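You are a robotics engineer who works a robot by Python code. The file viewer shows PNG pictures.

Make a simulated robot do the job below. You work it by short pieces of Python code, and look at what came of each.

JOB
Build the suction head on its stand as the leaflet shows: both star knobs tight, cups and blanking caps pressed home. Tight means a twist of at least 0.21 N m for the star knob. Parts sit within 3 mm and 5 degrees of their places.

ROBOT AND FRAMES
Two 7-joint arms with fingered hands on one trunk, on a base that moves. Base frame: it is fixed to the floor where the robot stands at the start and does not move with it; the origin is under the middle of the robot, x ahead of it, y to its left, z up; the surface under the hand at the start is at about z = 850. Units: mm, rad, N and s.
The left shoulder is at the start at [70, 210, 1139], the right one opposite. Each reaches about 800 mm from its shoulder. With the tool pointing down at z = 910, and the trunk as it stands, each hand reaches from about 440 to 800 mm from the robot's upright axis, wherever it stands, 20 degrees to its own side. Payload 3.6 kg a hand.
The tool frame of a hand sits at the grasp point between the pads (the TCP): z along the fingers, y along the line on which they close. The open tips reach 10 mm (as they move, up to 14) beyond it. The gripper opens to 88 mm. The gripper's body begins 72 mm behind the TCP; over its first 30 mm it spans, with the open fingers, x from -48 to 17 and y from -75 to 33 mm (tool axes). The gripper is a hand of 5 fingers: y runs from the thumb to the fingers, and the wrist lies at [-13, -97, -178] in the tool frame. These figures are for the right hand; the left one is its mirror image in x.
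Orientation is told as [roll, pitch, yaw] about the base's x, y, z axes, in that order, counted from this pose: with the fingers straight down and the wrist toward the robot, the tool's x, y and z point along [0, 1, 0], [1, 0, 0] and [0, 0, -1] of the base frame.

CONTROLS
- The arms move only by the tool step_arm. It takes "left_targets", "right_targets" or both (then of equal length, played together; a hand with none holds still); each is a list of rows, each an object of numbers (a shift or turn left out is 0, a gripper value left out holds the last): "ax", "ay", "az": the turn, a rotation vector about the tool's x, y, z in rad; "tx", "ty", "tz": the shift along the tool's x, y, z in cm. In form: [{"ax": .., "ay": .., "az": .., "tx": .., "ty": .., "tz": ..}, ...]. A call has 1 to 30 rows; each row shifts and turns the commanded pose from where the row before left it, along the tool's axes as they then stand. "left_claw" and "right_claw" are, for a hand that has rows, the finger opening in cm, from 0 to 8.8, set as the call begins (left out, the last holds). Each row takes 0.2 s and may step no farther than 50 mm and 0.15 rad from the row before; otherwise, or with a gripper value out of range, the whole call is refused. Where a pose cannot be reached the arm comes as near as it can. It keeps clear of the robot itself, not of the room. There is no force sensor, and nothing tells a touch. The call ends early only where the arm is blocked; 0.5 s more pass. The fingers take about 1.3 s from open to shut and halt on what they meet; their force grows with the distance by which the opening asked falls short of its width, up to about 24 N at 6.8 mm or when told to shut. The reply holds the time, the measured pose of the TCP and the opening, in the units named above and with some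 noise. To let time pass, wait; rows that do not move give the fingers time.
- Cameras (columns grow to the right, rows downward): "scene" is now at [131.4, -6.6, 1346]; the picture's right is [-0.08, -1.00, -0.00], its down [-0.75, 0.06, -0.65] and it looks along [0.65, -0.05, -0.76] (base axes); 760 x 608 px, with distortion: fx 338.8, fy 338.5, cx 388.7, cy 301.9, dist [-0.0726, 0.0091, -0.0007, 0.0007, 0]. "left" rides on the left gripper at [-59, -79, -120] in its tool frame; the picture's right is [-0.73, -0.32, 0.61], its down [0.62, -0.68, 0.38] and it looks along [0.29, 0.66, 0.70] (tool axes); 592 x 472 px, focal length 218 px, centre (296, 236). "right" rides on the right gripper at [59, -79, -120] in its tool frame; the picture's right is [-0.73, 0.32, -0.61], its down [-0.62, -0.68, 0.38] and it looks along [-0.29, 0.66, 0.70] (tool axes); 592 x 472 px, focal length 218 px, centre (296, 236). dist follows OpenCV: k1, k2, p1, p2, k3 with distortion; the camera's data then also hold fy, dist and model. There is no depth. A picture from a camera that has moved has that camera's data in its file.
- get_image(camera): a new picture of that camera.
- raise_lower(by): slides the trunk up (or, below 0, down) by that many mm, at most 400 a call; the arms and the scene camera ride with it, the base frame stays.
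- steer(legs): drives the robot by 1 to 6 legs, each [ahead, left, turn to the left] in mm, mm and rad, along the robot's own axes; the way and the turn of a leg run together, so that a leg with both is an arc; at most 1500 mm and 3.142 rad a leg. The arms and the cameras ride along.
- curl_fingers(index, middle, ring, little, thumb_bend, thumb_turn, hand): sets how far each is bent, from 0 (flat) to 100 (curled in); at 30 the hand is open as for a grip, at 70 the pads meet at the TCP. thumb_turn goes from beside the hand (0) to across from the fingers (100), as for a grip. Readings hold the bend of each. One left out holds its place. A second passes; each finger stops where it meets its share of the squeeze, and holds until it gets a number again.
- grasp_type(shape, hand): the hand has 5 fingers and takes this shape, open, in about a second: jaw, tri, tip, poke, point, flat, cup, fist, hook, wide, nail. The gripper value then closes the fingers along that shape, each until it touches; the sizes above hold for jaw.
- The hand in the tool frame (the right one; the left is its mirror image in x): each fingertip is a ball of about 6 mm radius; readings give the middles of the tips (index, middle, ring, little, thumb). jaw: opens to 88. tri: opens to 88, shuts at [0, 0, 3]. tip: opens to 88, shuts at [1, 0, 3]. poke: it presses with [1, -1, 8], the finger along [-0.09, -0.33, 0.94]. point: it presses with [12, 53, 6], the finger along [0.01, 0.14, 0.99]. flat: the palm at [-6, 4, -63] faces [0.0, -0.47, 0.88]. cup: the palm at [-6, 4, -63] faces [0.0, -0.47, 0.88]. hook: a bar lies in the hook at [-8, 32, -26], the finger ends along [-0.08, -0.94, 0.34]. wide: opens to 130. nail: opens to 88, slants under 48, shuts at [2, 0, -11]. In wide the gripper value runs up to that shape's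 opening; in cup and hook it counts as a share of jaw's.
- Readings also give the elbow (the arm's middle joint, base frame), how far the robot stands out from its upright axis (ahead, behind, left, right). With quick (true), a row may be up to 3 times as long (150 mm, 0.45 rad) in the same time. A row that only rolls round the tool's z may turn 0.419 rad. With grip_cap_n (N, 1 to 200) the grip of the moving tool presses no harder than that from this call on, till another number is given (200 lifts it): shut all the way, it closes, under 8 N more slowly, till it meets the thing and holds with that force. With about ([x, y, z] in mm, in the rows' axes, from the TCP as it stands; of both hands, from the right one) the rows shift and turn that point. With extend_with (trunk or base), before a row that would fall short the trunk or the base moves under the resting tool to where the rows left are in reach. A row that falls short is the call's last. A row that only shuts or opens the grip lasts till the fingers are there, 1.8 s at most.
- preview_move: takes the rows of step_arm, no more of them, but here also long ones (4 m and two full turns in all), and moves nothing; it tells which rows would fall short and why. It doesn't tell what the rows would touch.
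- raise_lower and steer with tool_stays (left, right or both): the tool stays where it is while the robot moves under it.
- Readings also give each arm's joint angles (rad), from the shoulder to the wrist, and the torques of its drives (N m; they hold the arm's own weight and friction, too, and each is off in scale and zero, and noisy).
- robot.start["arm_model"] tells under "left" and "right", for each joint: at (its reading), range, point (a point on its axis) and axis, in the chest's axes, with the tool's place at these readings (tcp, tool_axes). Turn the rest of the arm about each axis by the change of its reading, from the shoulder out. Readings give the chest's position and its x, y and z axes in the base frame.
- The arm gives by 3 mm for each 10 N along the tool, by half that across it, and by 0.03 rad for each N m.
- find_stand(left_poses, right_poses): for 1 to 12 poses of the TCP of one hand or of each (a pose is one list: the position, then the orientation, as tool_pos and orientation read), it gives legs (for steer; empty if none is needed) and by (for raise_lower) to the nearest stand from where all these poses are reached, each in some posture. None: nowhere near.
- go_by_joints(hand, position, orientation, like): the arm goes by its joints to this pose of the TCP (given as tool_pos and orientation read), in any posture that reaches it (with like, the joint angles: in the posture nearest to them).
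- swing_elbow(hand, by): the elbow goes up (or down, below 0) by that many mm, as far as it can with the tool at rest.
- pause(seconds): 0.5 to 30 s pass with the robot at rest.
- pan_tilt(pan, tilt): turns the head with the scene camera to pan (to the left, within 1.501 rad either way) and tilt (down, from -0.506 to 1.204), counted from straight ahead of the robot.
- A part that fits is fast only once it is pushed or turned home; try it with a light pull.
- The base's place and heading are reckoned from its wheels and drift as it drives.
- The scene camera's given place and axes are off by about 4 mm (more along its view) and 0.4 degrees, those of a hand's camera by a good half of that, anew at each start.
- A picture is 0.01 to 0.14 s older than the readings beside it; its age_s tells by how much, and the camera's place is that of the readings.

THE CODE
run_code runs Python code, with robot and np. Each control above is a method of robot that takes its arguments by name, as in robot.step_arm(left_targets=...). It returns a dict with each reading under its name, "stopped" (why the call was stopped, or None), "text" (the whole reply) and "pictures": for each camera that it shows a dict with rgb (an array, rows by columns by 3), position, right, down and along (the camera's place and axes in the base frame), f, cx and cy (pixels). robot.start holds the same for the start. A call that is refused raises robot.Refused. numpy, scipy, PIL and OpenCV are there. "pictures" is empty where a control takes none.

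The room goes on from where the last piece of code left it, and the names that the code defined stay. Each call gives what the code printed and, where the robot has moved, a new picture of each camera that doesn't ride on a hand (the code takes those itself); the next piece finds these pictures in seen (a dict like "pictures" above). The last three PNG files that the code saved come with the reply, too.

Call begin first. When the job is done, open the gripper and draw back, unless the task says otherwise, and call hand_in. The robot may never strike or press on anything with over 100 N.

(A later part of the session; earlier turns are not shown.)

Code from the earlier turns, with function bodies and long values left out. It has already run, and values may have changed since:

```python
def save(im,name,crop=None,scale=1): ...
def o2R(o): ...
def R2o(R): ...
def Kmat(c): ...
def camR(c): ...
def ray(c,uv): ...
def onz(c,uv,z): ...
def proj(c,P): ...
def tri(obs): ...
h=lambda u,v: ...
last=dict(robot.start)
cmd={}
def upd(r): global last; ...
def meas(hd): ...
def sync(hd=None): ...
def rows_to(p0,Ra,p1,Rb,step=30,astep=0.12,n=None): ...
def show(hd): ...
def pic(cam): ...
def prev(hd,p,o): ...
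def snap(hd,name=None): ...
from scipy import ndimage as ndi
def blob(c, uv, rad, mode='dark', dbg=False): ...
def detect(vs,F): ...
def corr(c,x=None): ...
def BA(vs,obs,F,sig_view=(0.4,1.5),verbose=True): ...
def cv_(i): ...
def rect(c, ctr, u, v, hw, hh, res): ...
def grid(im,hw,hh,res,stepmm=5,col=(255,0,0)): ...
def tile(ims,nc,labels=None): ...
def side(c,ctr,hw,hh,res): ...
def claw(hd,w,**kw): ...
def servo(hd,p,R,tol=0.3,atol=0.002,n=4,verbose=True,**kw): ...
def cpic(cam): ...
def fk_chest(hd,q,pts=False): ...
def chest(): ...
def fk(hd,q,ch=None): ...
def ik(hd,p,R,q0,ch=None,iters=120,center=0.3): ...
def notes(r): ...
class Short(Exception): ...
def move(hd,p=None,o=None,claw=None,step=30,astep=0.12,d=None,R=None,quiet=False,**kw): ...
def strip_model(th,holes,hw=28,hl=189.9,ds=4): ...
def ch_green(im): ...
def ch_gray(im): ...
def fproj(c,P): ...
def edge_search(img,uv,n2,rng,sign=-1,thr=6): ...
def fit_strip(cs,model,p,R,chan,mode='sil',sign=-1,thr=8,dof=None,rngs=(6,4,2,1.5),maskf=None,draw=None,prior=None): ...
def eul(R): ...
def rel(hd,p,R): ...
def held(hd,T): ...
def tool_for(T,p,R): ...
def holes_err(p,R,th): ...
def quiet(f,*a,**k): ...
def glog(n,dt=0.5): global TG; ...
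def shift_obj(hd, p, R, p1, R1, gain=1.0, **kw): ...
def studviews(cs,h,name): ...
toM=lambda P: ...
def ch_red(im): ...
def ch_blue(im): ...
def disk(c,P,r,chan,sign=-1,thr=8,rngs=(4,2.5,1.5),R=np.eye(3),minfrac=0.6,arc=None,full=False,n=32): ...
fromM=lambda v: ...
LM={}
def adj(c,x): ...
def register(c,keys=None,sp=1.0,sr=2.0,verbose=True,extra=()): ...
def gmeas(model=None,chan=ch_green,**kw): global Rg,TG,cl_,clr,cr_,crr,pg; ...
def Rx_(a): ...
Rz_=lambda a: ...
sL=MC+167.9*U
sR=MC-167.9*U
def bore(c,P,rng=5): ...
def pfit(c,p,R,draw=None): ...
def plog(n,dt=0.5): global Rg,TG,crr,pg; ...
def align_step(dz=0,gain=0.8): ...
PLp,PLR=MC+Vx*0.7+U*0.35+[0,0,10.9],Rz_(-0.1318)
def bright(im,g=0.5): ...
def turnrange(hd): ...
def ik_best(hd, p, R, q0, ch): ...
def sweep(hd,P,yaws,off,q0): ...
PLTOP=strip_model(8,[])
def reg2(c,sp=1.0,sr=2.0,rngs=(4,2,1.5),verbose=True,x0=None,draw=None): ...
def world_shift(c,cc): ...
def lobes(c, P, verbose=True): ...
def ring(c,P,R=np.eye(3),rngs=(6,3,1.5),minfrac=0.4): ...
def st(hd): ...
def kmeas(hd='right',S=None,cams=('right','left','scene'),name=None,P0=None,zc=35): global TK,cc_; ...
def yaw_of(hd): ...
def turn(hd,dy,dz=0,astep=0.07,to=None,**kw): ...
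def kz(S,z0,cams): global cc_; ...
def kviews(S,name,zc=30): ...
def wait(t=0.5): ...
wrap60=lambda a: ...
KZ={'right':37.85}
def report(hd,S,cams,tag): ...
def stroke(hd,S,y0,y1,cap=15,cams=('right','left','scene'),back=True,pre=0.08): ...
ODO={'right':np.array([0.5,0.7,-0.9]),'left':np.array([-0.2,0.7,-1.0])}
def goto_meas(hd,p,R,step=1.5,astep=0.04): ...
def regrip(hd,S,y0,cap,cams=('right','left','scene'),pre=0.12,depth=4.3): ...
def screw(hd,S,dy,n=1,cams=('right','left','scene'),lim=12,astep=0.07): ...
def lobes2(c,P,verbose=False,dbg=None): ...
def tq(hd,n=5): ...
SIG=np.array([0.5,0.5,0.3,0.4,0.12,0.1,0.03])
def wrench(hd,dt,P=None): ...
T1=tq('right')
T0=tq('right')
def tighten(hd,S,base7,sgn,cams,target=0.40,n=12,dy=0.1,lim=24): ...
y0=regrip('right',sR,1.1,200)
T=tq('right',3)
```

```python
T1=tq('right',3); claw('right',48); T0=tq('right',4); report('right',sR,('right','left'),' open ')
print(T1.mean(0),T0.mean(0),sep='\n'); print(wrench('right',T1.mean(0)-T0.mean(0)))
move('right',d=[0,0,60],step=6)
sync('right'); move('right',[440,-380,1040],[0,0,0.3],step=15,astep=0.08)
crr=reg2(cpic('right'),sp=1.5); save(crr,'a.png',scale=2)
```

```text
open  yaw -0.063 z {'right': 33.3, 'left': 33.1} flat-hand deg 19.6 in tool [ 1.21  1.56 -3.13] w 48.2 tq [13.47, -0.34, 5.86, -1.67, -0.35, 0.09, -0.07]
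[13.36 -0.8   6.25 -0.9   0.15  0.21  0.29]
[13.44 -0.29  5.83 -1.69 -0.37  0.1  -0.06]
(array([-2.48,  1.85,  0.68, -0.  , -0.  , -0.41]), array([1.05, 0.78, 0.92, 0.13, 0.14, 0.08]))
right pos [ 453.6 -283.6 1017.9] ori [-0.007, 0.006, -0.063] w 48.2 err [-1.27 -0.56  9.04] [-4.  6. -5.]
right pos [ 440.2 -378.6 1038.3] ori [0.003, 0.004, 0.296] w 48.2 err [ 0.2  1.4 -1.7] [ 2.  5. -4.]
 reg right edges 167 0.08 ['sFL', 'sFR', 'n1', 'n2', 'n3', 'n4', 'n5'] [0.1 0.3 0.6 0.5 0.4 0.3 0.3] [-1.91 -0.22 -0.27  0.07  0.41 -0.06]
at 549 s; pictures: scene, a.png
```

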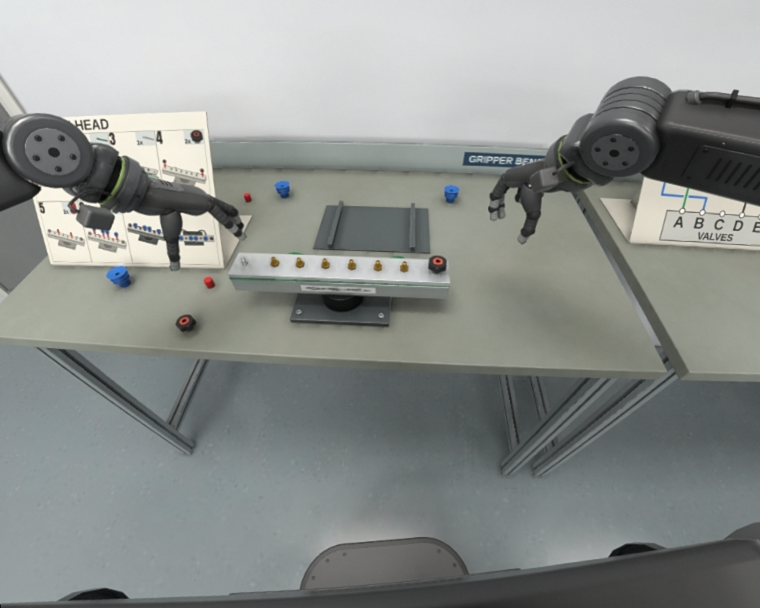

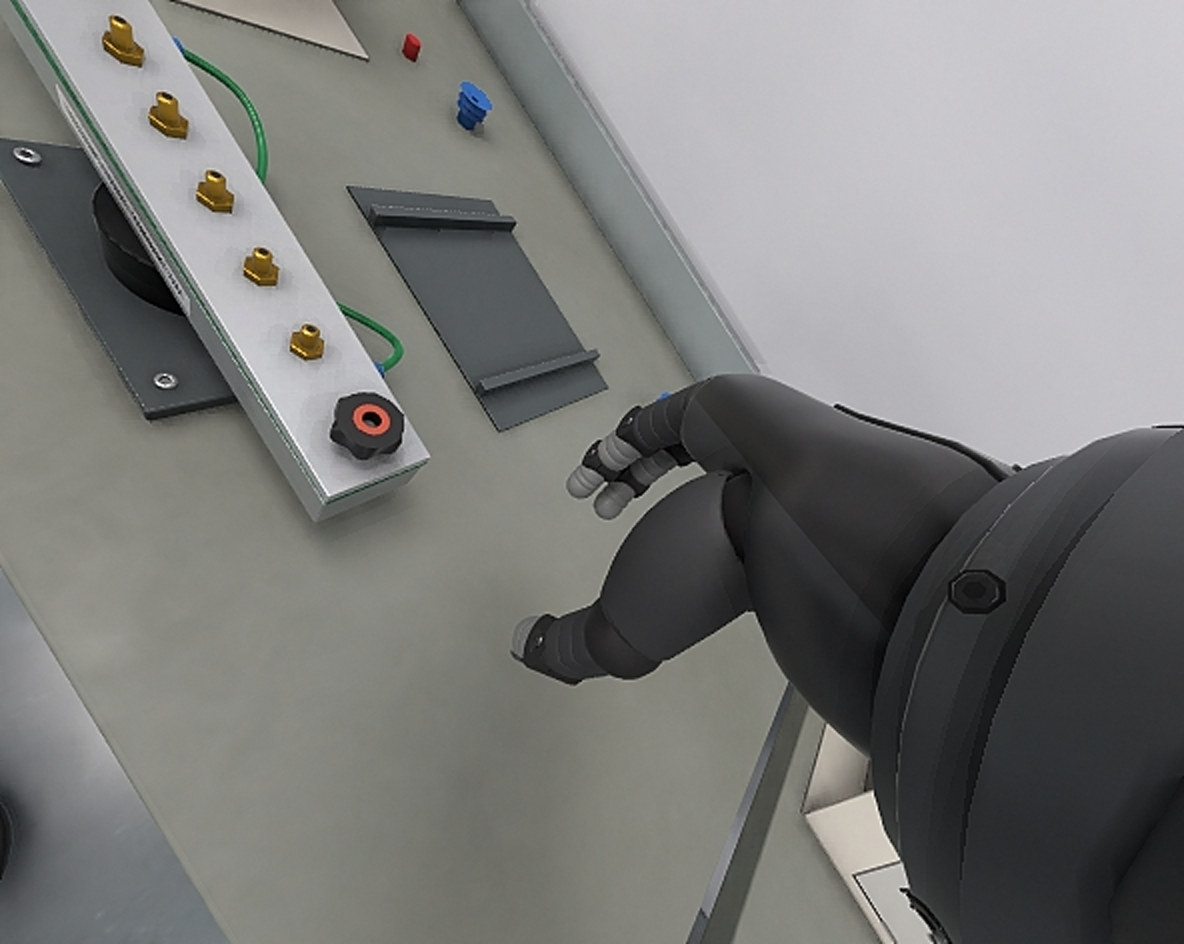

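```python
move('left',[400,60,1040],[0,0,-0.6],step=20)
r=upd(robot.steer(legs=[[35,90,0]])); print(notes(r),last['robot x, y, heading'],last['chest position'])
sync()
upd(robot.grasp_type(shape='tri',hand='left')); claw('left',50)
move('right',[420,-230,1020],[0,0,0.65],step=20,astep=0.08)
move('left',[440,130,1020],[0,0,-0.6],step=20); st('left'); wait()
LM['kRs']=[sR+[0,0,33.2],8.05,ch_red,-1,15]
crr=register(cpic('right'),sp=2.5); clr=register(cpic('left'),sp=2.5)
for c in (crr,clr):
    p_,R_=pfit(c,PLp,PLR); print(holes_err(p_,R_,8).ravel(),eul(R_))
p_,R_=fit_strip([crr,clr],PLTOP,PLp,PLR,ch_gray,mode='top',rngs=(2.5,1.5),dof=[0,1,5]); print(holes_err(p_,R_,8).ravel(),eul(R_),holes_err(PLp,PLR,8).ravel())
save(crr,'a.png',scale=2); save(clr,'b.png',scale=2)
```

```text
left pos [ 401.8   62.9 1040.3] ori [-0.001, -0.004, -0.598] w 87.9 err [1.8 2.9 0.3] [-3. -3.  2.]
[] [-53.6, -68.6, 0.002] [-52.8, -70.9, 1140.5]
right pos [ 420.  -229.2 1019.1] ori [0.0, -0.001, 0.649] w 48.2 err [ 0.   0.8 -0.9] [ 1. -1. -1.]
left pos [ 439.6  129.5 1020.5] ori [-0.002, 0.0, -0.6] w 50.6 err [-0.4 -0.5  0.5] [-2.  1. -0.]
  q [2.187, 1.093, -2.112, 2.061, 1.595, -0.843, 0.377] chest z 1140.0 turn [1.396, -2.094]
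 reg right ['sFL', 'sFR', 'kL'] pre [1.1 1.1 1.1] post [0.1 0.1 0. ] [ 0.4  -1.26 -0.47  0.13 -0.13 -0.37]
 reg left ['sFL', 'sFR', 'kL'] pre [1.7 1.8 2.1] post [0.  0.1 0. ] [-0.98 -1.8  -1.09  0.26  0.39  0.2 ]
[1.   0.26 2.91 0.18 0.26 3.14] [  -0.7    0.8 -132.9]
[-0.68  0.59  4.71 -0.98  0.59  4.11] [   1.8    5.2 -131.4]
fit n [204, 192] med 0.114
[0.86 0.26 2.9  0.22 0.26 2.9 ] [   0.     0.  -132.4] [0.92 0.35 2.9  0.48 0.35 2.9 ]
at 558 s; pictures: scene, a.png, b.png
```

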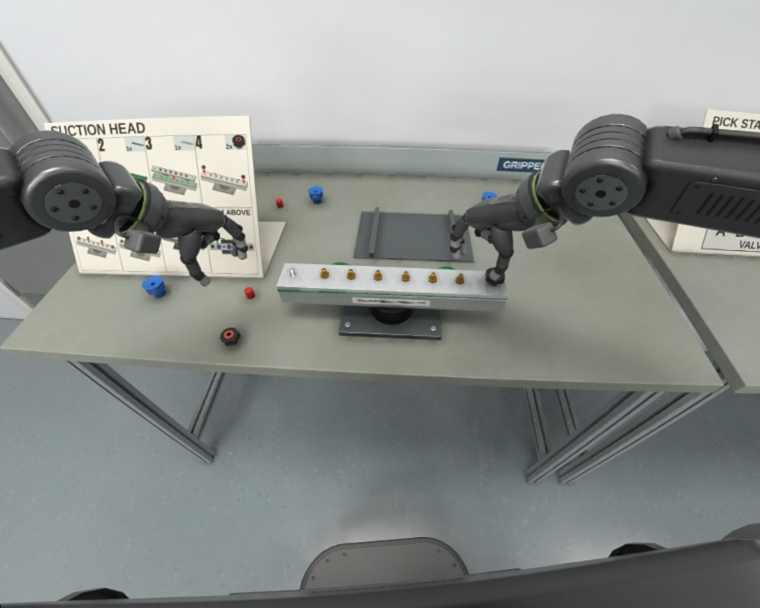

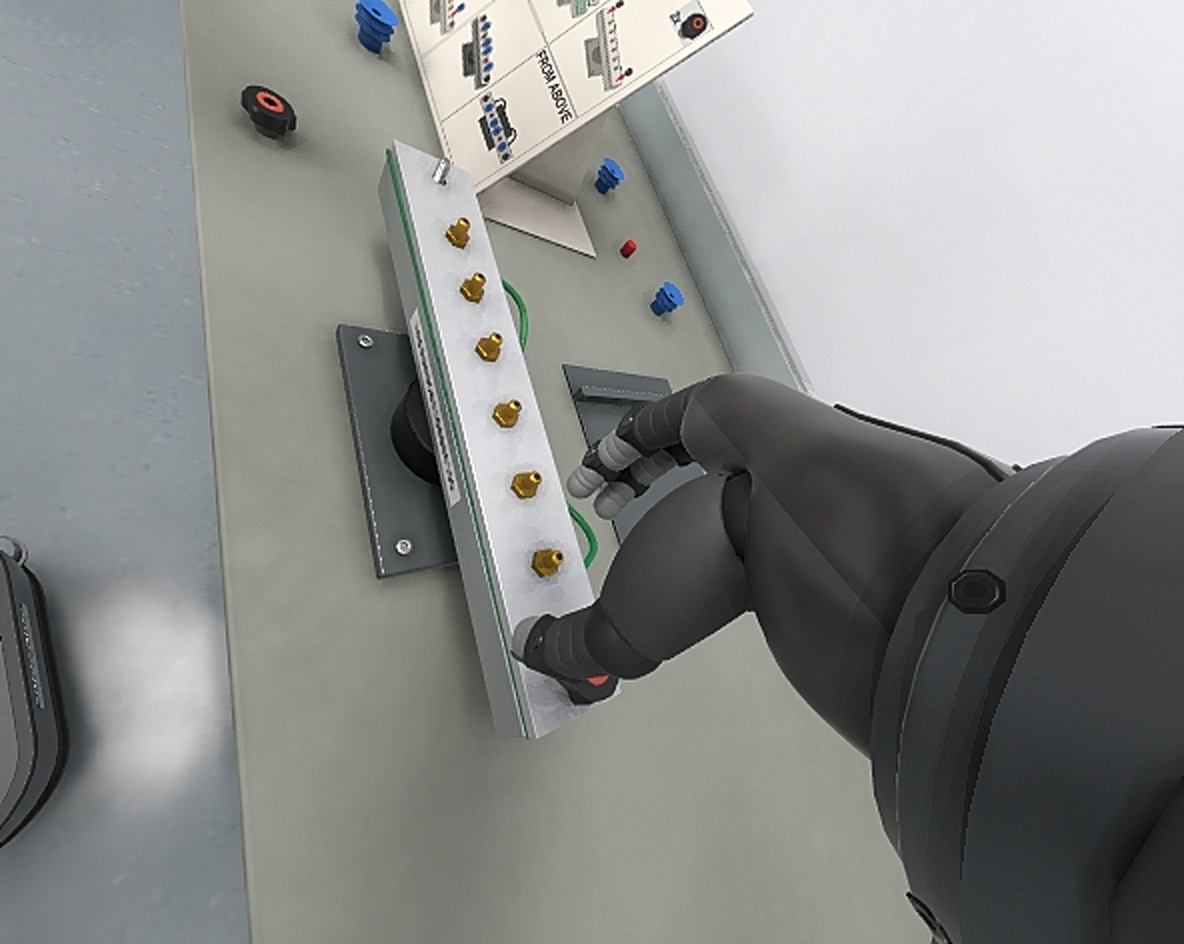

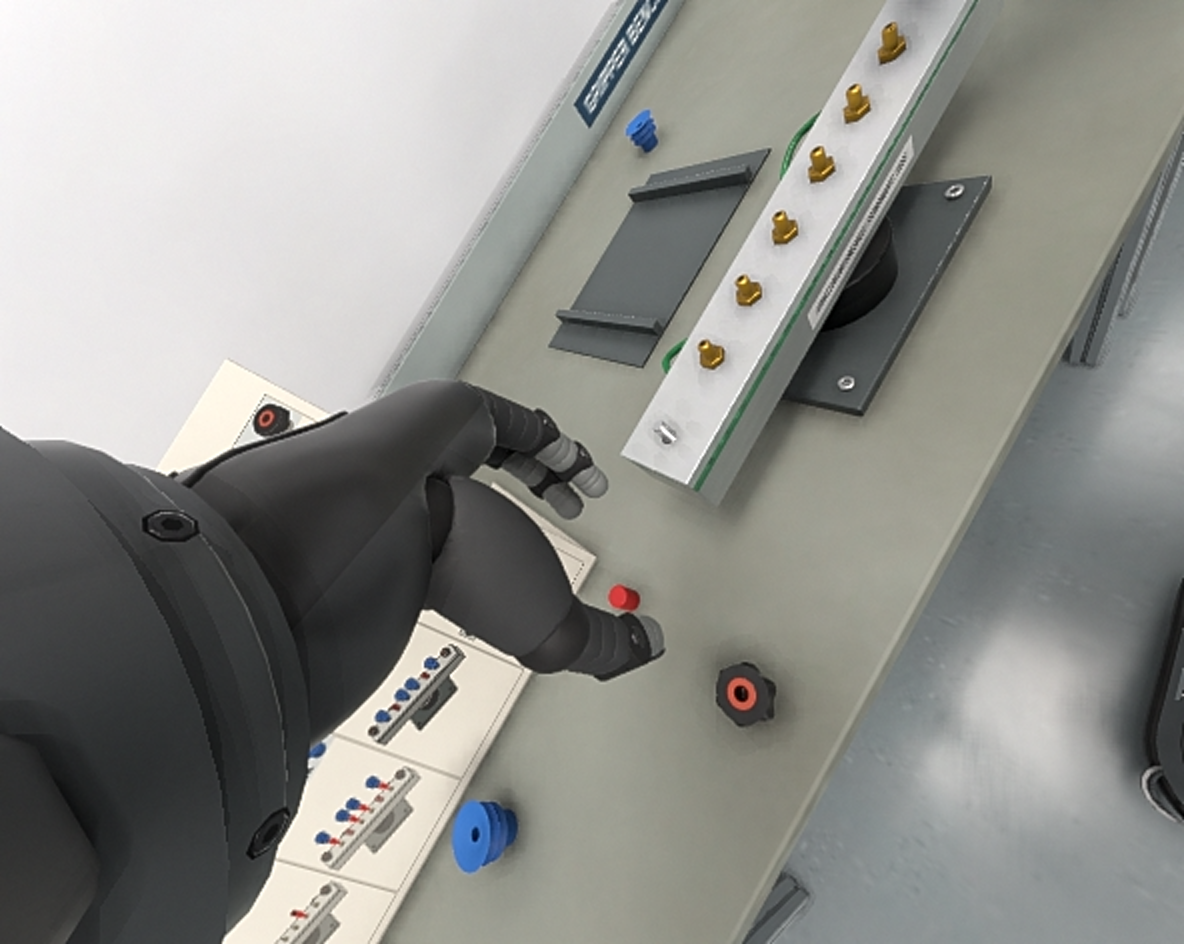

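```python
PLp,PLR=p_,R_
def lobes2(c,P,verbose=False):
    img=ch_gray(c['rgb']); v=(np.array(P)-c['position'])[:2]; a0=np.arctan2(-v[1],-v[0])
    a=a0+np.radians(np.arange(-60,41,2))*(1 if c['cam']=='right' else -1); rr=np.arange(11.5,19,0.1)
    Pw=np.array(P)+[0,0,-13.3]+rr[None,:,None]*np.stack([np.cos(a),np.sin(a),0*a],1)[:,None,:]
    uv=fproj(c,Pw.reshape(-1,3)); pr=ndi.map_coordinates(img,[uv[:,1],uv[:,0]],order=1).reshape(len(a),-1)
    g=ndi.gaussian_filter1d(np.log(pr+10),4,axis=1,order=1); r=rr[g.argmax(1)]; ok=(g.max(1)>0.02)
    if ok.sum()<15: return None
    best=None
    for ph in np.radians(np.arange(-30,30,1.0)):
        res=r[ok]-1.5*np.cos(6*(a[ok]-ph)); res=res-np.median(res); cost=np.minimum(np.abs(res),1.0).mean()
        if best is None or cost<best[0]: best=(cost,ph)
    if verbose: print(' lobes2',np.degrees(best[1]).round(1),'cost',round(best[0],2),ok.sum())
    return best[1] if best[0]<0.6 else None
kL=LM.pop('kL')[0]+[0.3,1.5,0]
move('left',[kL[0],kL[1],1000],[0,0,0.3],step=15,astep=0.08); st('left')
move('left',d=[0,0,-70],step=7); st('left'); wait()
c=cpic('left'); d=ring(c,kL); kL=d[1]; print(kL,d[2:]); ph=lobes2(c,kL,True)
save(c,'a.png',scale=2); print(last['left_fingertips'])
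```

```text
left pos [430.9 170.8 999. ] ori [-0.001, 0.001, 0.297] w 50.6 err [ 1.33  1.7  -1.  ] [-1.  1. -3.]
  q [2.22, 1.023, -2.192, 2.218, 1.138, -1.265, 1.548] chest z 1142.2 turn [2.443, -1.047]
left pos [430.1 168.6 929.2] ori [-0.001, 0.003, 0.297] w 50.6 err [ 0.53 -0.5  -0.8 ] [-2.  3. -3.]
  q [2.068, 0.998, -2.265, 2.222, 0.93, -1.189, 1.684] chest z 1138.3 turn [2.618, -1.396]
[430.09 169.28 873.83] (np.float64(8.180481061527107), np.float64(1.0))
 lobes2 -14.0 cost 0.21 51
[[-7.7, 30.7, 4.0], [7.1, 31.0, 3.6], [20.8, -6.2, -45.3], [30.4, -6.3, -52.1], [0.1, -31.4, 2.6]]
at 564 s; pictures: scene, a.png
```

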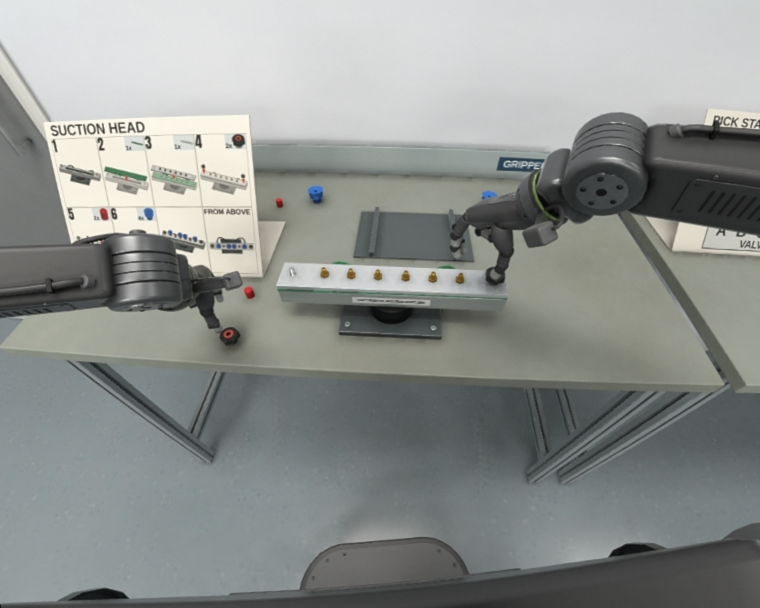

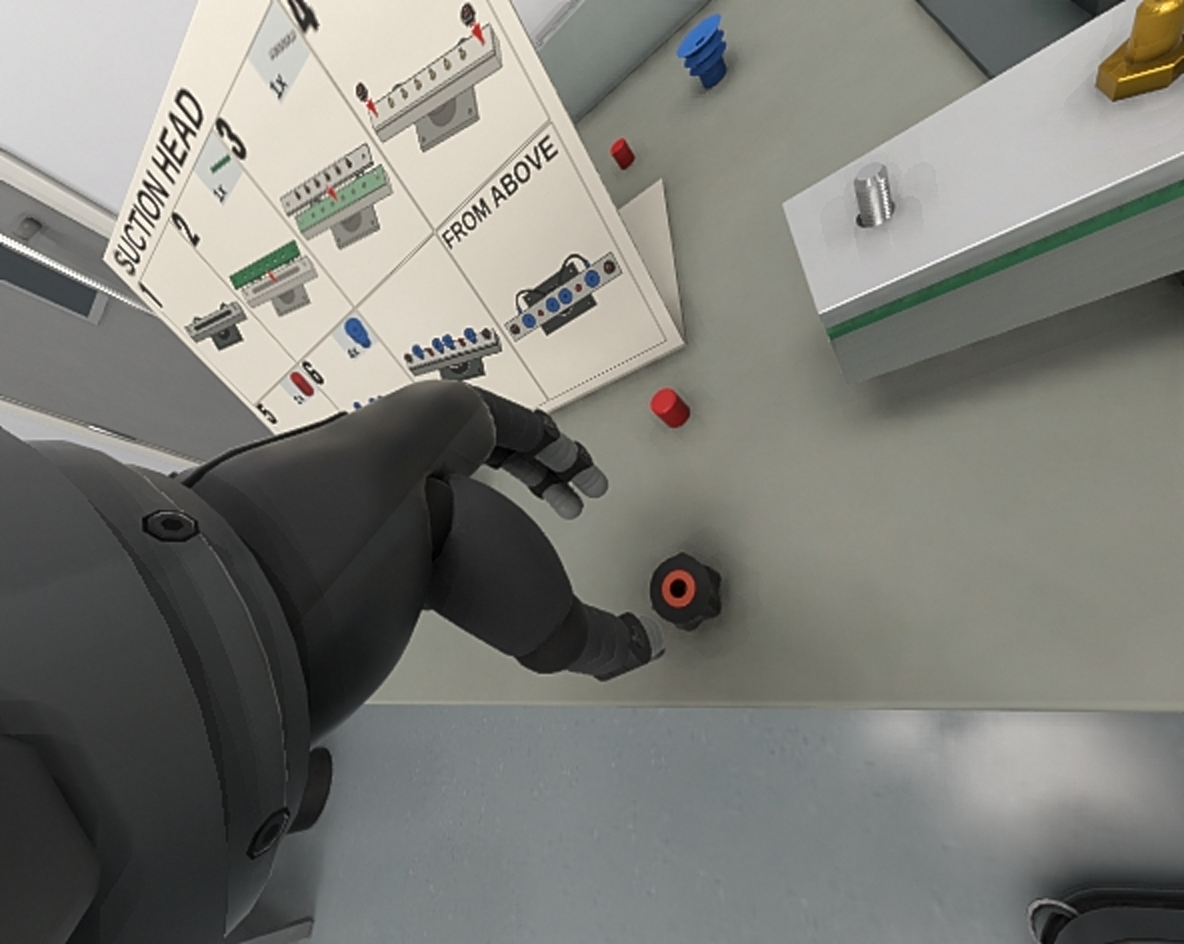

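```python
move('left',d=[0,0.5,-30],R=Rz_(-0.018)@cmd['left'][1],step=5)
c=cpic('left'); d=ring(c,kL); pt,Rt=meas('left'); e=d[1]-pt; print(e)
move('left',d=[e[0],e[1],e[2]-4.0],step=4)
c=cpic('left'); d=ring(c,kL); pt,Rt=meas('left'); print(d and (Rt.T@(d[1]-pt),d[2:]))
claw('left',0,grip_cap_n=12); wait(1.0)
print(last['left_width'],last['left_fingertips'])
pt,Rt=meas('left'); zk=(Rt.T@(kL-pt))[2]
move('left',d=[0,0,30],step=5); wait()
c=cpic('left'); pt,Rt=meas('left'); d=ring(c,pt+Rt@[0,0,zk]); print(d and (Rt.T@(d[1]-pt),d[2:]))
TK=Rt.T@(d[1]-pt)
save(c,'a.png',(222,200,372,350),6)
```

```text
left pos [430.1 169.2 898.7] ori [-0.001, 0.004, 0.281] w 50.6 err [ 0.53 -0.4  -1.3 ] [-2.  4. -1.]
[ -1.21  -1.32 -24.87]
left pos [428.1 168.6 869.5] ori [-0.001, 0.006, 0.281] w 50.6 err [-0.25  0.32 -1.63] [-3.  5. -1.]
(array([ 0.05,  1.22, -4.33]), (np.float64(8.143096578282542), np.float64(1.0)))
25.5 [[-6.6, 17.2, 2.9], [7.5, 18.0, 3.0], [20.5, -5.3, -53.3], [30.8, -4.5, -58.3], [-0.5, -20.8, 1.9]]
left pos [429.  169.7 900.3] ori [-0.001, 0.004, 0.281] w 25.2 err [ 0.65  1.42 -0.83] [-2.  4. -1.]
(array([ 0.13, -0.82, -4.23]), (np.float64(8.065378198223177), np.float64(1.0)))
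at 572 s; pictures: scene, a.png
```

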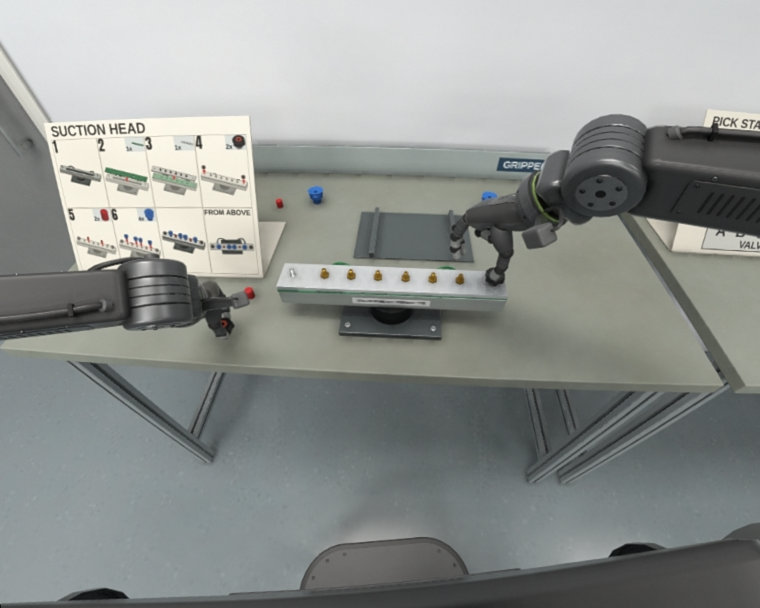

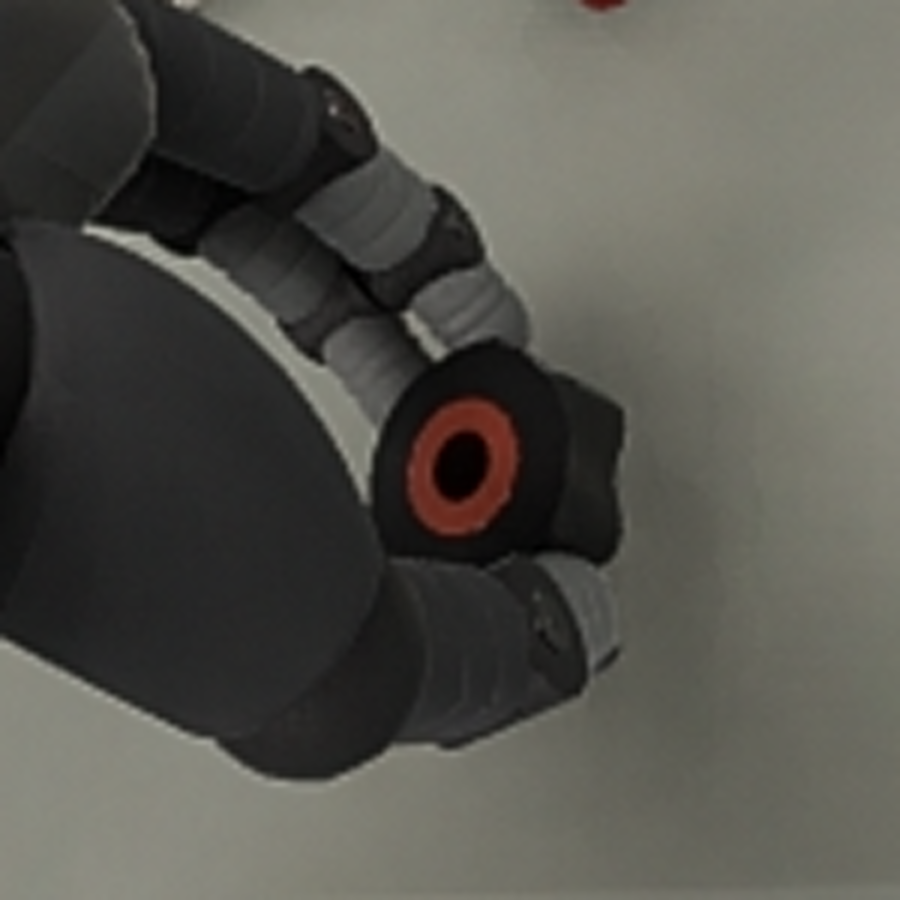

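```python
move('left',d=[0,0,110],step=12)
move('left',[sL[0]+0.5,sL[1]+1.5,1010],[0,0,0.1],step=15,astep=0.08); st('left')
move('left',d=[0,0,-25],step=5)
move('right',[470,-170,1010],[0,0,0.9],step=15,astep=0.08); wait()
X=kmeas('left',sL,('left','right','scene'),name='a.png',zc=40)
save(cc_['right'],'b.png',scale=2)
```

```text
left pos [ 429.5  168.7 1010.2] ori [-0.003, 0.004, 0.281] w 25.0 err [ 1.15  0.42 -0.93] [-4.  3. -1.]
left pos [ 499.4   50.9 1010. ] ori [0.002, 0.003, 0.105] w 25.0 err [ 1.16 -0.83  0.  ] [2. 3. 5.]
  q [2.03, 0.644, -1.988, 1.901, 1.22, -1.196, 1.452] chest z 1141.1 turn [2.094, -1.222]
left pos [498.   51.7 983.9] ori [0.002, 0.001, 0.105] w 25.0 err [-0.24 -0.03 -1.1 ] [2. 1. 5.]
right pos [ 468.5 -169.7 1009.5] ori [0.005, -0.003, 0.897] w 48.2 err [-1.5  0.3 -0.5] [ 5.  2. -3.]
  knob [-0.85  1.13 60.66] ['left', 'right'] [0.2, 0.1] in tool [ 0.42  0.19 -4.54]
at 581 s; pictures: scene, a.png, b.png
```

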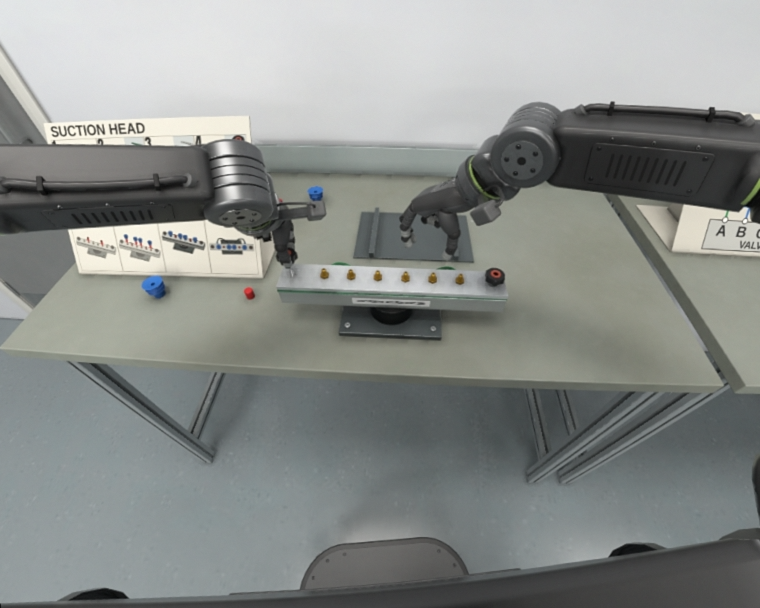

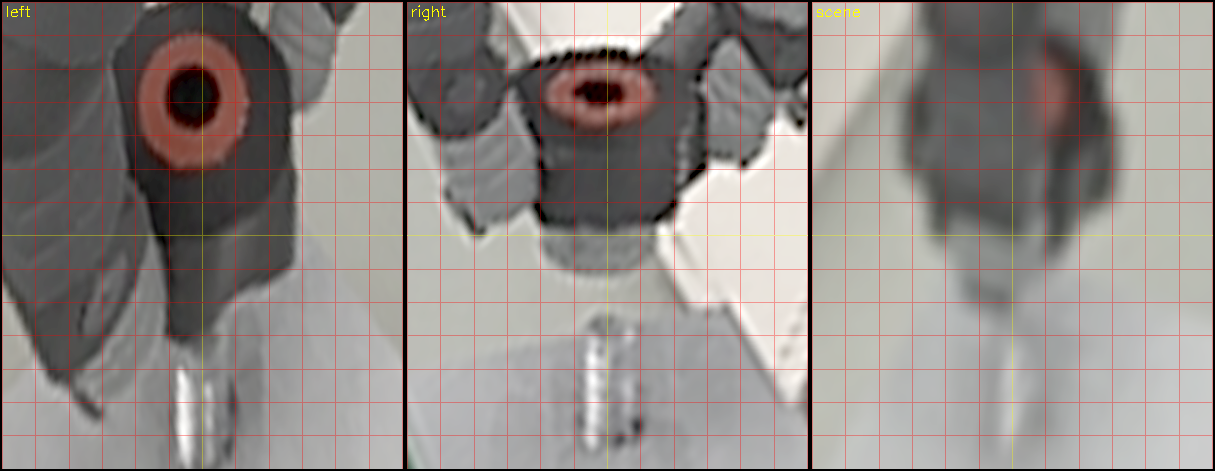

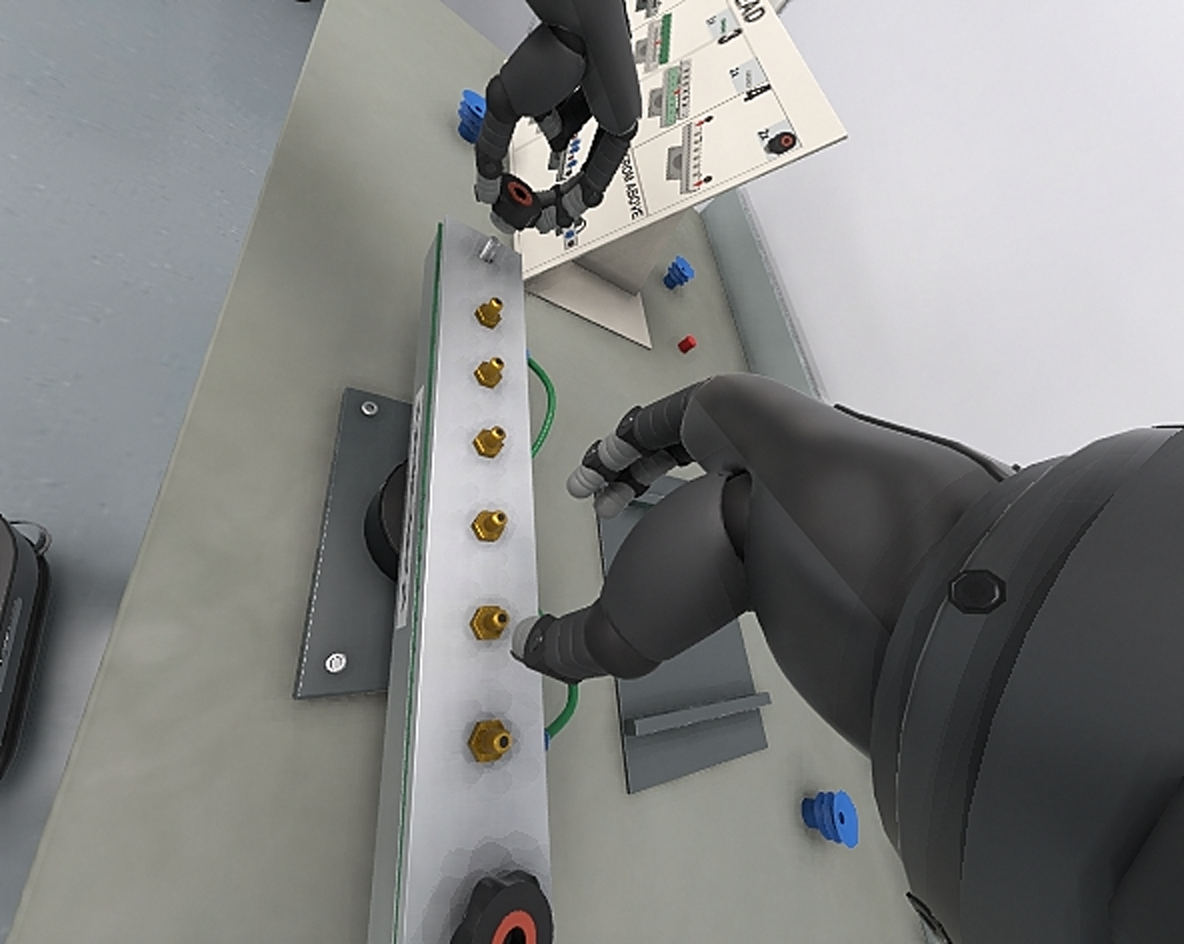

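```python
def kl(name=None,zc=35): return kmeas('left',sL,('left','right'),name=name,zc=zc)
e=X-sL; move('left',d=[-e[0],-e[1],50.5-e[2]],step=2.5); X=kl()
for i in range(3):
    e=X-sL
    if np.hypot(e[0],e[1])<0.6: break
    move('left',d=[-e[0]*0.8,-e[1]*0.8,0],step=1); X=kl()
e=X-sL
if np.hypot(e[0],e[1])<0.9:
    zp=X[2]
    for i in range(7):
        e=X-sL; move('left',d=[-e[0]*0.4,-e[1]*0.4,-2.6],step=1); X=kl('a.png'); print(last['left_joint torques'])
        if X is None or zp-X[2]<1.0: break
        zp=X[2]
```

```text
left pos [498.6  51.1 975. ] ori [0.002, 0.001, 0.105] w 26.0 err [-0.34  0.59  0.16] [2. 1. 5.]
  knob [ 0.66  1.34 49.18] ['left', 'right'] [0.1, 0.1] in tool [ 1.96  1.02 -1.82]
left pos [498.5  48.9 975.5] ori [0.002, 0.001, 0.105] w 26.0 err [ 0.22 -0.61  0.66] [2. 1. 5.]
  knob [ 0.47 -0.32 49.56] ['left', 'right'] [0.1, 0.0] in tool [ 1.9   0.93 -3.41]
left pos [498.5  49.4 971.3] ori [0.002, 0.001, 0.105] w 26.0 err [ 0.39 -0.27 -0.94] [2. 1. 5.]
  knob [-0.5  -1.13 47.24] ['left', 'right'] [0.0, 0.0] in tool [ 0.57 -0.57 -4.62]
[14.96, -0.99, 5.52, -0.31, -0.58, 0.1, 0.06]
left pos [498.3  49.3 968.5] ori [0.002, 0.001, 0.105] w 26.0 err [-0.06 -0.79 -1.14] [2. 1. 5.]
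  ring seen by ['left']
[15.59, -1.5, 5.64, -0.69, -0.41, 0.2, 0.0]
at 586 s; pictures: scene, a.png
```

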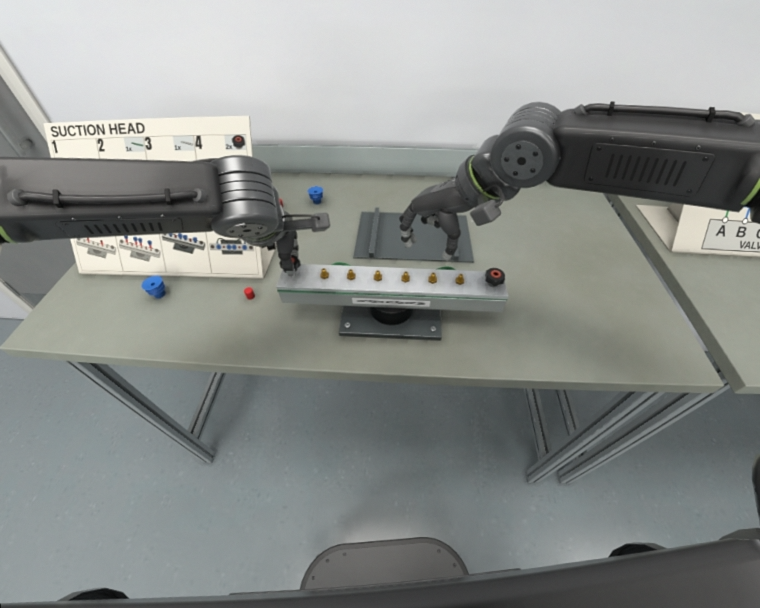

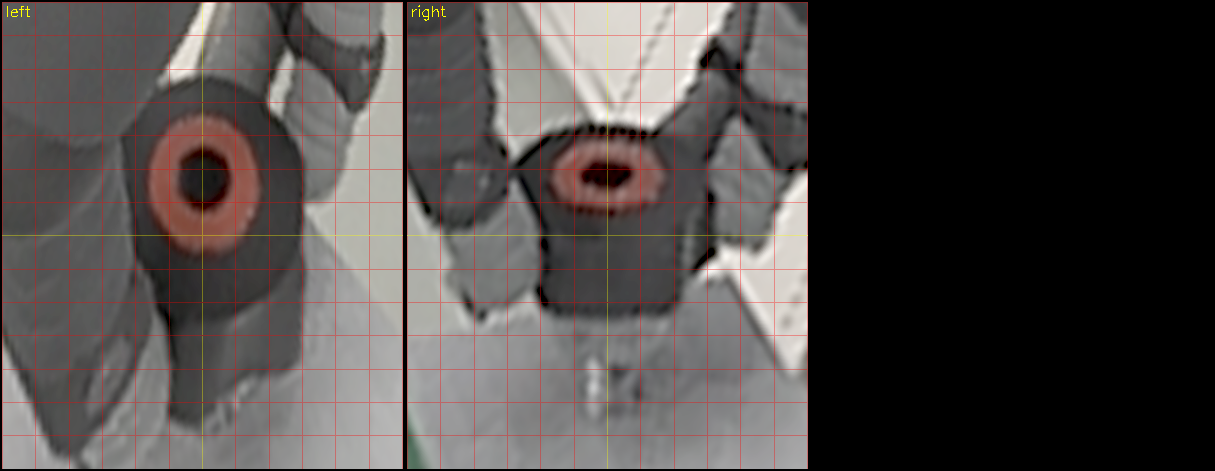

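```python
KZ['left']=43.8
for i in range(4):
    move('left',d=[0,0,-2.3],step=1); z=kz(sL,max(38.2,KZ['left']-2.3),('left','right')); print(z,last['left_joint torques'])
    zn=float(np.mean(list(z.values()))); stop=KZ['left']-zn<1.0; KZ['left']=zn
    if stop: break
kviews(sL,'a.png')
```

```text
left pos [498.4  50.8 965.9] ori [0.002, 0.001, 0.105] w 26.0 err [ 0.04  0.71 -1.44] [2. 1. 5.]
{'left': 42.46, 'right': 42.68} [14.91, -1.08, 5.23, -0.44, -0.58, 0.14, -0.01]
left pos [498.3  50.6 963.8] ori [0.002, 0.001, 0.105] w 26.0 err [-0.06  0.51 -1.24] [2. 1. 5.]
{'left': 39.51, 'right': 39.51} [15.4, -1.97, 5.67, -0.71, -0.41, 0.07, 0.0]
left pos [497.6  49.5 961.7] ori [0.0, 0.001, 0.105] w 25.9 err [-0.76 -0.59 -1.04] [-0.  1.  5.]
{'left': 38.37} [14.07, -2.12, 4.94, -0.23, -0.41, 0.23, 0.06]
left pos [497.6  49.4 961.2] ori [0.002, 0.001, 0.105] w 25.9 err [-0.76 -0.69  0.76] [2. 1. 5.]
{'left': 38.36} [11.8, -2.2, 3.88, 0.02, 0.01, 0.27, 0.08]
at 590 s; pictures: scene, a.png
```

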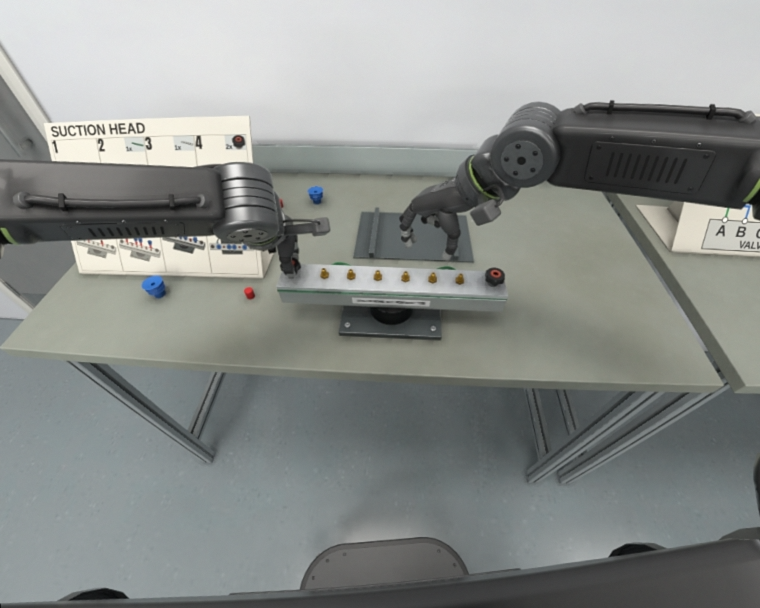

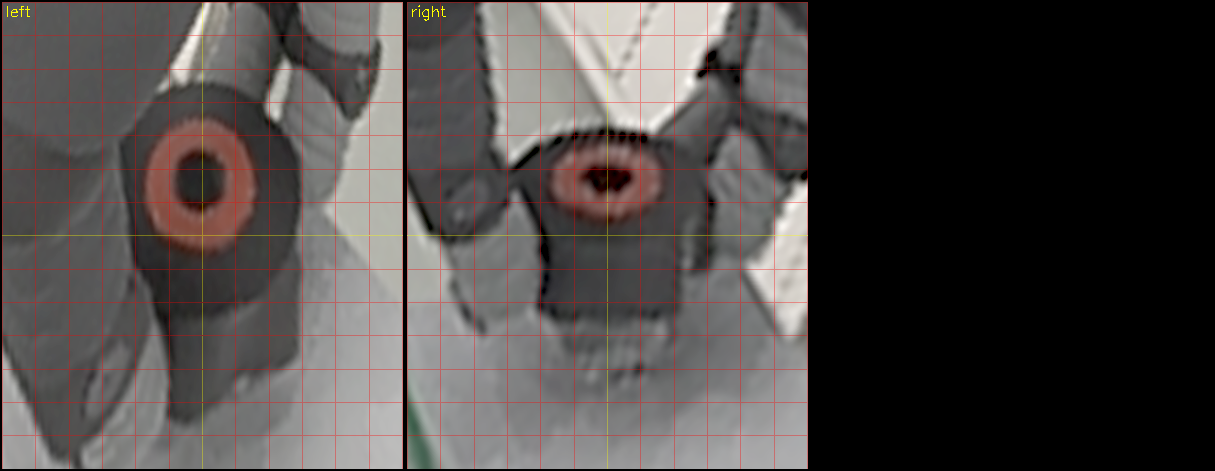

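```python
move('right',[440,-240,1020],[0,0,0.75],step=15,astep=0.08)
CL=('left','right','scene'); YE=-1.64
ODO['left']=np.array([0.2,0.6,-0.3])
ok=screw('left',sL,YE-yaw_of('left'),n=3,cams=CL); st('left')
move('left',d=[0,0,1.5],step=1,quiet=True)
for i in range(3):
    if not ok: break
    y0=regrip('left',sL,0.45,13,cams=CL); st('left')
    ok=screw('left',sL,YE-y0,n=1,cams=CL)
kviews(sL,'a.png')
```

```text
right pos [ 438.1 -239.7 1019.9] ori [-0.001, -0.004, 0.755] w 48.2 err [-1.9  0.3 -0.1] [ 2. -4.  5.]
 turn  yaw -0.472 z {'right': 37.46} flat-hand deg 4.0 in tool [ 0.8  -0.39 -4.89] w 24.8 tq [11.85, -2.16, 4.29, 0.06, 0.08, 0.36, -0.03]
 turn  yaw -1.058 z {'left': 38.06, 'right': 37.71, 'scene': 37.89} flat-hand deg 4.6 in tool [ 0.86 -0.5  -5.15] w 24.8 tq [13.4, -1.43, 5.09, -0.52, -0.28, 0.65, -0.06]
 turn  yaw -1.639 z {'left': 37.47, 'scene': 38.02} flat-hand deg 2.9 in tool [ 0.91 -1.02 -3.86] w 25.6 tq [14.94, -1.38, 5.26, 0.48, -0.02, 0.7, -0.1]
  q [1.625, 0.681, -1.667, 1.381, 2.187, -1.162, -1.08] chest z 1143.1 turn [0.349, -3.142]
 open  yaw 0.310 z {'left': 38.06, 'right': 37.84} flat-hand deg 10.2 in tool [-0.61  1.86  0.03] w 48.6 tq [15.64, -0.75, 4.57, -1.02, -0.54, 0.03, 0.06]
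  q [2.107, 0.489, -2.227, 1.892, 1.216, -1.133, 1.796] chest z 1141.2 turn [2.443, -1.222]
 turn  yaw -1.647 z {'left': 37.03, 'scene': 37.86} flat-hand deg 11.4 in tool [ 1.72  0.44 -2.47] w 22.9 tq [16.31, -1.52, 5.7, 0.37, 0.48, 0.32, -0.01]
 open  yaw 0.647 z {'left': 38.27, 'right': 37.56, 'scene': 37.19} flat-hand deg -0.1 in tool [ 2.26  0.64 -1.08] w 48.4 tq [16.28, -1.0, 3.99, -1.78, -0.41, -0.05, 0.02]
  q [2.105, 0.368, -2.243, 1.801, 1.351, -1.29, 2.056] chest z 1139.9 turn [2.793, -0.873]
 turn  yaw -1.642 z {'left': 36.66, 'scene': 37.39} flat-hand deg 2.1 in tool [-2.82 -0.66 -3.3 ] w 24.2 tq [17.65, -1.69, 6.37, -0.08, 0.46, 0.41, -0.05]
 open  yaw 0.474 z {'left': 37.49, 'right': 36.9} flat-hand deg 0.8 in tool [-0.26  1.03 -3.95] w 48.0 tq [16.24, -0.56, 4.57, -0.8, -0.52, 0.0, 0.02]
  q [2.073, 0.452, -2.201, 1.854, 1.25, -1.236, 1.923] chest z 1141.4 turn [2.618, -1.047]
 turn  yaw -1.639 z {'left': 36.19, 'scene': 36.6} flat-hand deg 1.9 in tool [ 1.09  2.22 -3.66] w 23.7 tq [17.74, -0.92, 6.26, -0.86, 0.26, 0.47, -0.07]
at 656 s; pictures: scene, a.png
```

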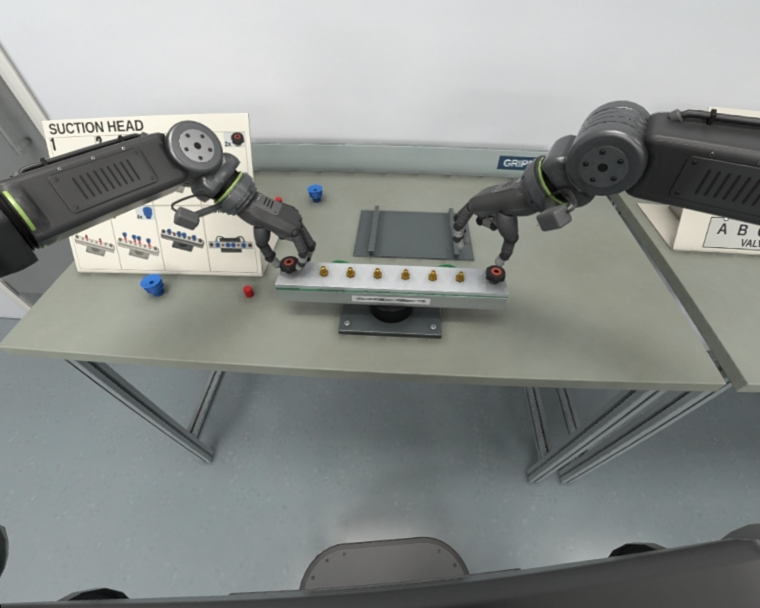

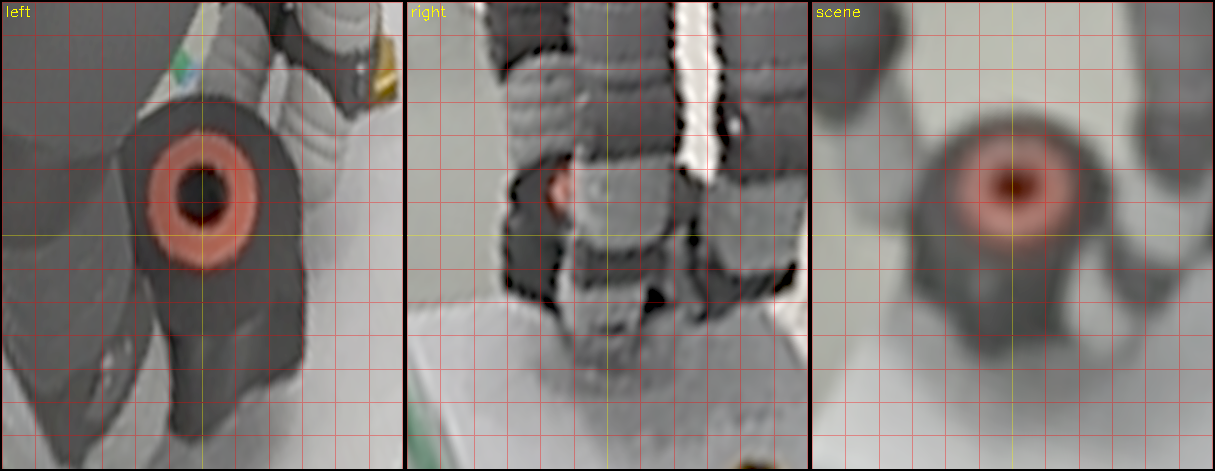

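```python
for i in range(7):
    y0=regrip('left',sL,0.45,13,cams=CL)
    ok=screw('left',sL,YE-y0,n=1,cams=CL,lim=14)
    if not ok or KZ['left']<33.7: break
kviews(sL,'a.png')
```

```text
open  yaw 0.489 z {'left': 36.9, 'right': 36.39} flat-hand deg 1.0 in tool [-1.15  1.43 -4.68] w 48.1 tq [15.18, -0.59, 4.53, -1.13, -0.55, -0.02, 0.02]
 turn  yaw -1.637 z {'left': 35.66, 'scene': 36.17} flat-hand deg -0.2 in tool [ 0.12  1.99 -4.57] w 22.9 tq [16.72, -0.89, 5.17, 0.33, 0.55, -0.39, 0.04]
 open  yaw 0.432 z {'left': 36.46, 'right': 35.85} flat-hand deg 0.2 in tool [ 0.27 -0.82 -5.27] w 48.6 tq [16.12, -0.87, 4.59, -0.98, -0.52, 0.0, 0.03]
 turn  yaw -1.644 z {'left': 35.45, 'scene': 35.6} flat-hand deg 3.2 in tool [-1.22  1.7  -5.18] w 23.8 tq [17.47, -0.9, 5.81, -0.47, 0.25, 0.18, -0.04]
 open  yaw 0.508 z {'left': 36.32, 'right': 35.48} flat-hand deg -0.1 in tool [ 1.08  0.45 -4.73] w 47.6 tq [15.19, -1.37, 4.86, -1.61, -0.5, -0.02, 0.01]
 turn  yaw -1.644 z {'left': 34.92, 'scene': 35.27} flat-hand deg 2.2 in tool [ 0.57  0.58 -4.02] w 24.7 tq [18.84, -1.49, 7.07, -1.61, -0.04, 1.53, -0.21]
 open  yaw 0.470 z {'left': 35.57, 'right': 34.85} flat-hand deg 0.1 in tool [-0.2   1.07 -3.23] w 47.2 tq [16.06, -0.83, 4.92, -1.13, -0.54, -0.02, 0.01]
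 turn  yaw -1.639 z {'left': 34.49, 'scene': 35.09} flat-hand deg 5.9 in tool [ 0.03  1.23 -5.38] w 24.5 tq [17.81, -1.66, 6.51, -1.08, 0.14, 1.07, -0.13]
 open  yaw 0.539 z {'left': 35.32, 'right': 34.99} flat-hand deg 0.1 in tool [-0.96  2.27 -2.79] w 48.7 tq [15.12, -1.17, 4.75, -1.47, -0.4, -0.12, 0.02]
 turn  yaw -1.639 z {'left': 33.96, 'scene': 34.57} flat-hand deg 3.9 in tool [ 0.09  0.41 -5.4 ] w 24.4 tq [17.51, -1.36, 6.47, 0.01, 0.54, 0.26, -0.01]
 open  yaw 0.524 z {'left': 35.1, 'right': 34.52} flat-hand deg 1.0 in tool [ 1.76 -0.23 -4.62] w 49.7 tq [15.22, -0.85, 4.76, -1.17, -0.48, -0.13, 0.03]
 turn  yaw -1.643 z {'left': 33.69, 'scene': 34.24} flat-hand deg 1.1 in tool [ 0.02 -0.7  -4.  ] w 20.5 tq [18.95, -0.96, 6.95, -2.06, -0.27, 1.39, -0.22]
 open  yaw 0.490 z {'left': 34.55, 'right': 33.84} flat-hand deg -1.1 in tool [ 0.08  0.79 -5.49] w 48.2 tq [15.2, -0.65, 4.31, -1.01, -0.51, -0.03, -0.01]
 turn  yaw -1.639 z {'left': 33.56, 'scene': 33.63} flat-hand deg 1.9 in tool [ 0.56  0.53 -6.22] w 24.0 tq [17.87, -1.37, 5.96, -0.37, 0.36, 0.43, -0.01]
at 784 s; pictures: scene, a.png
```

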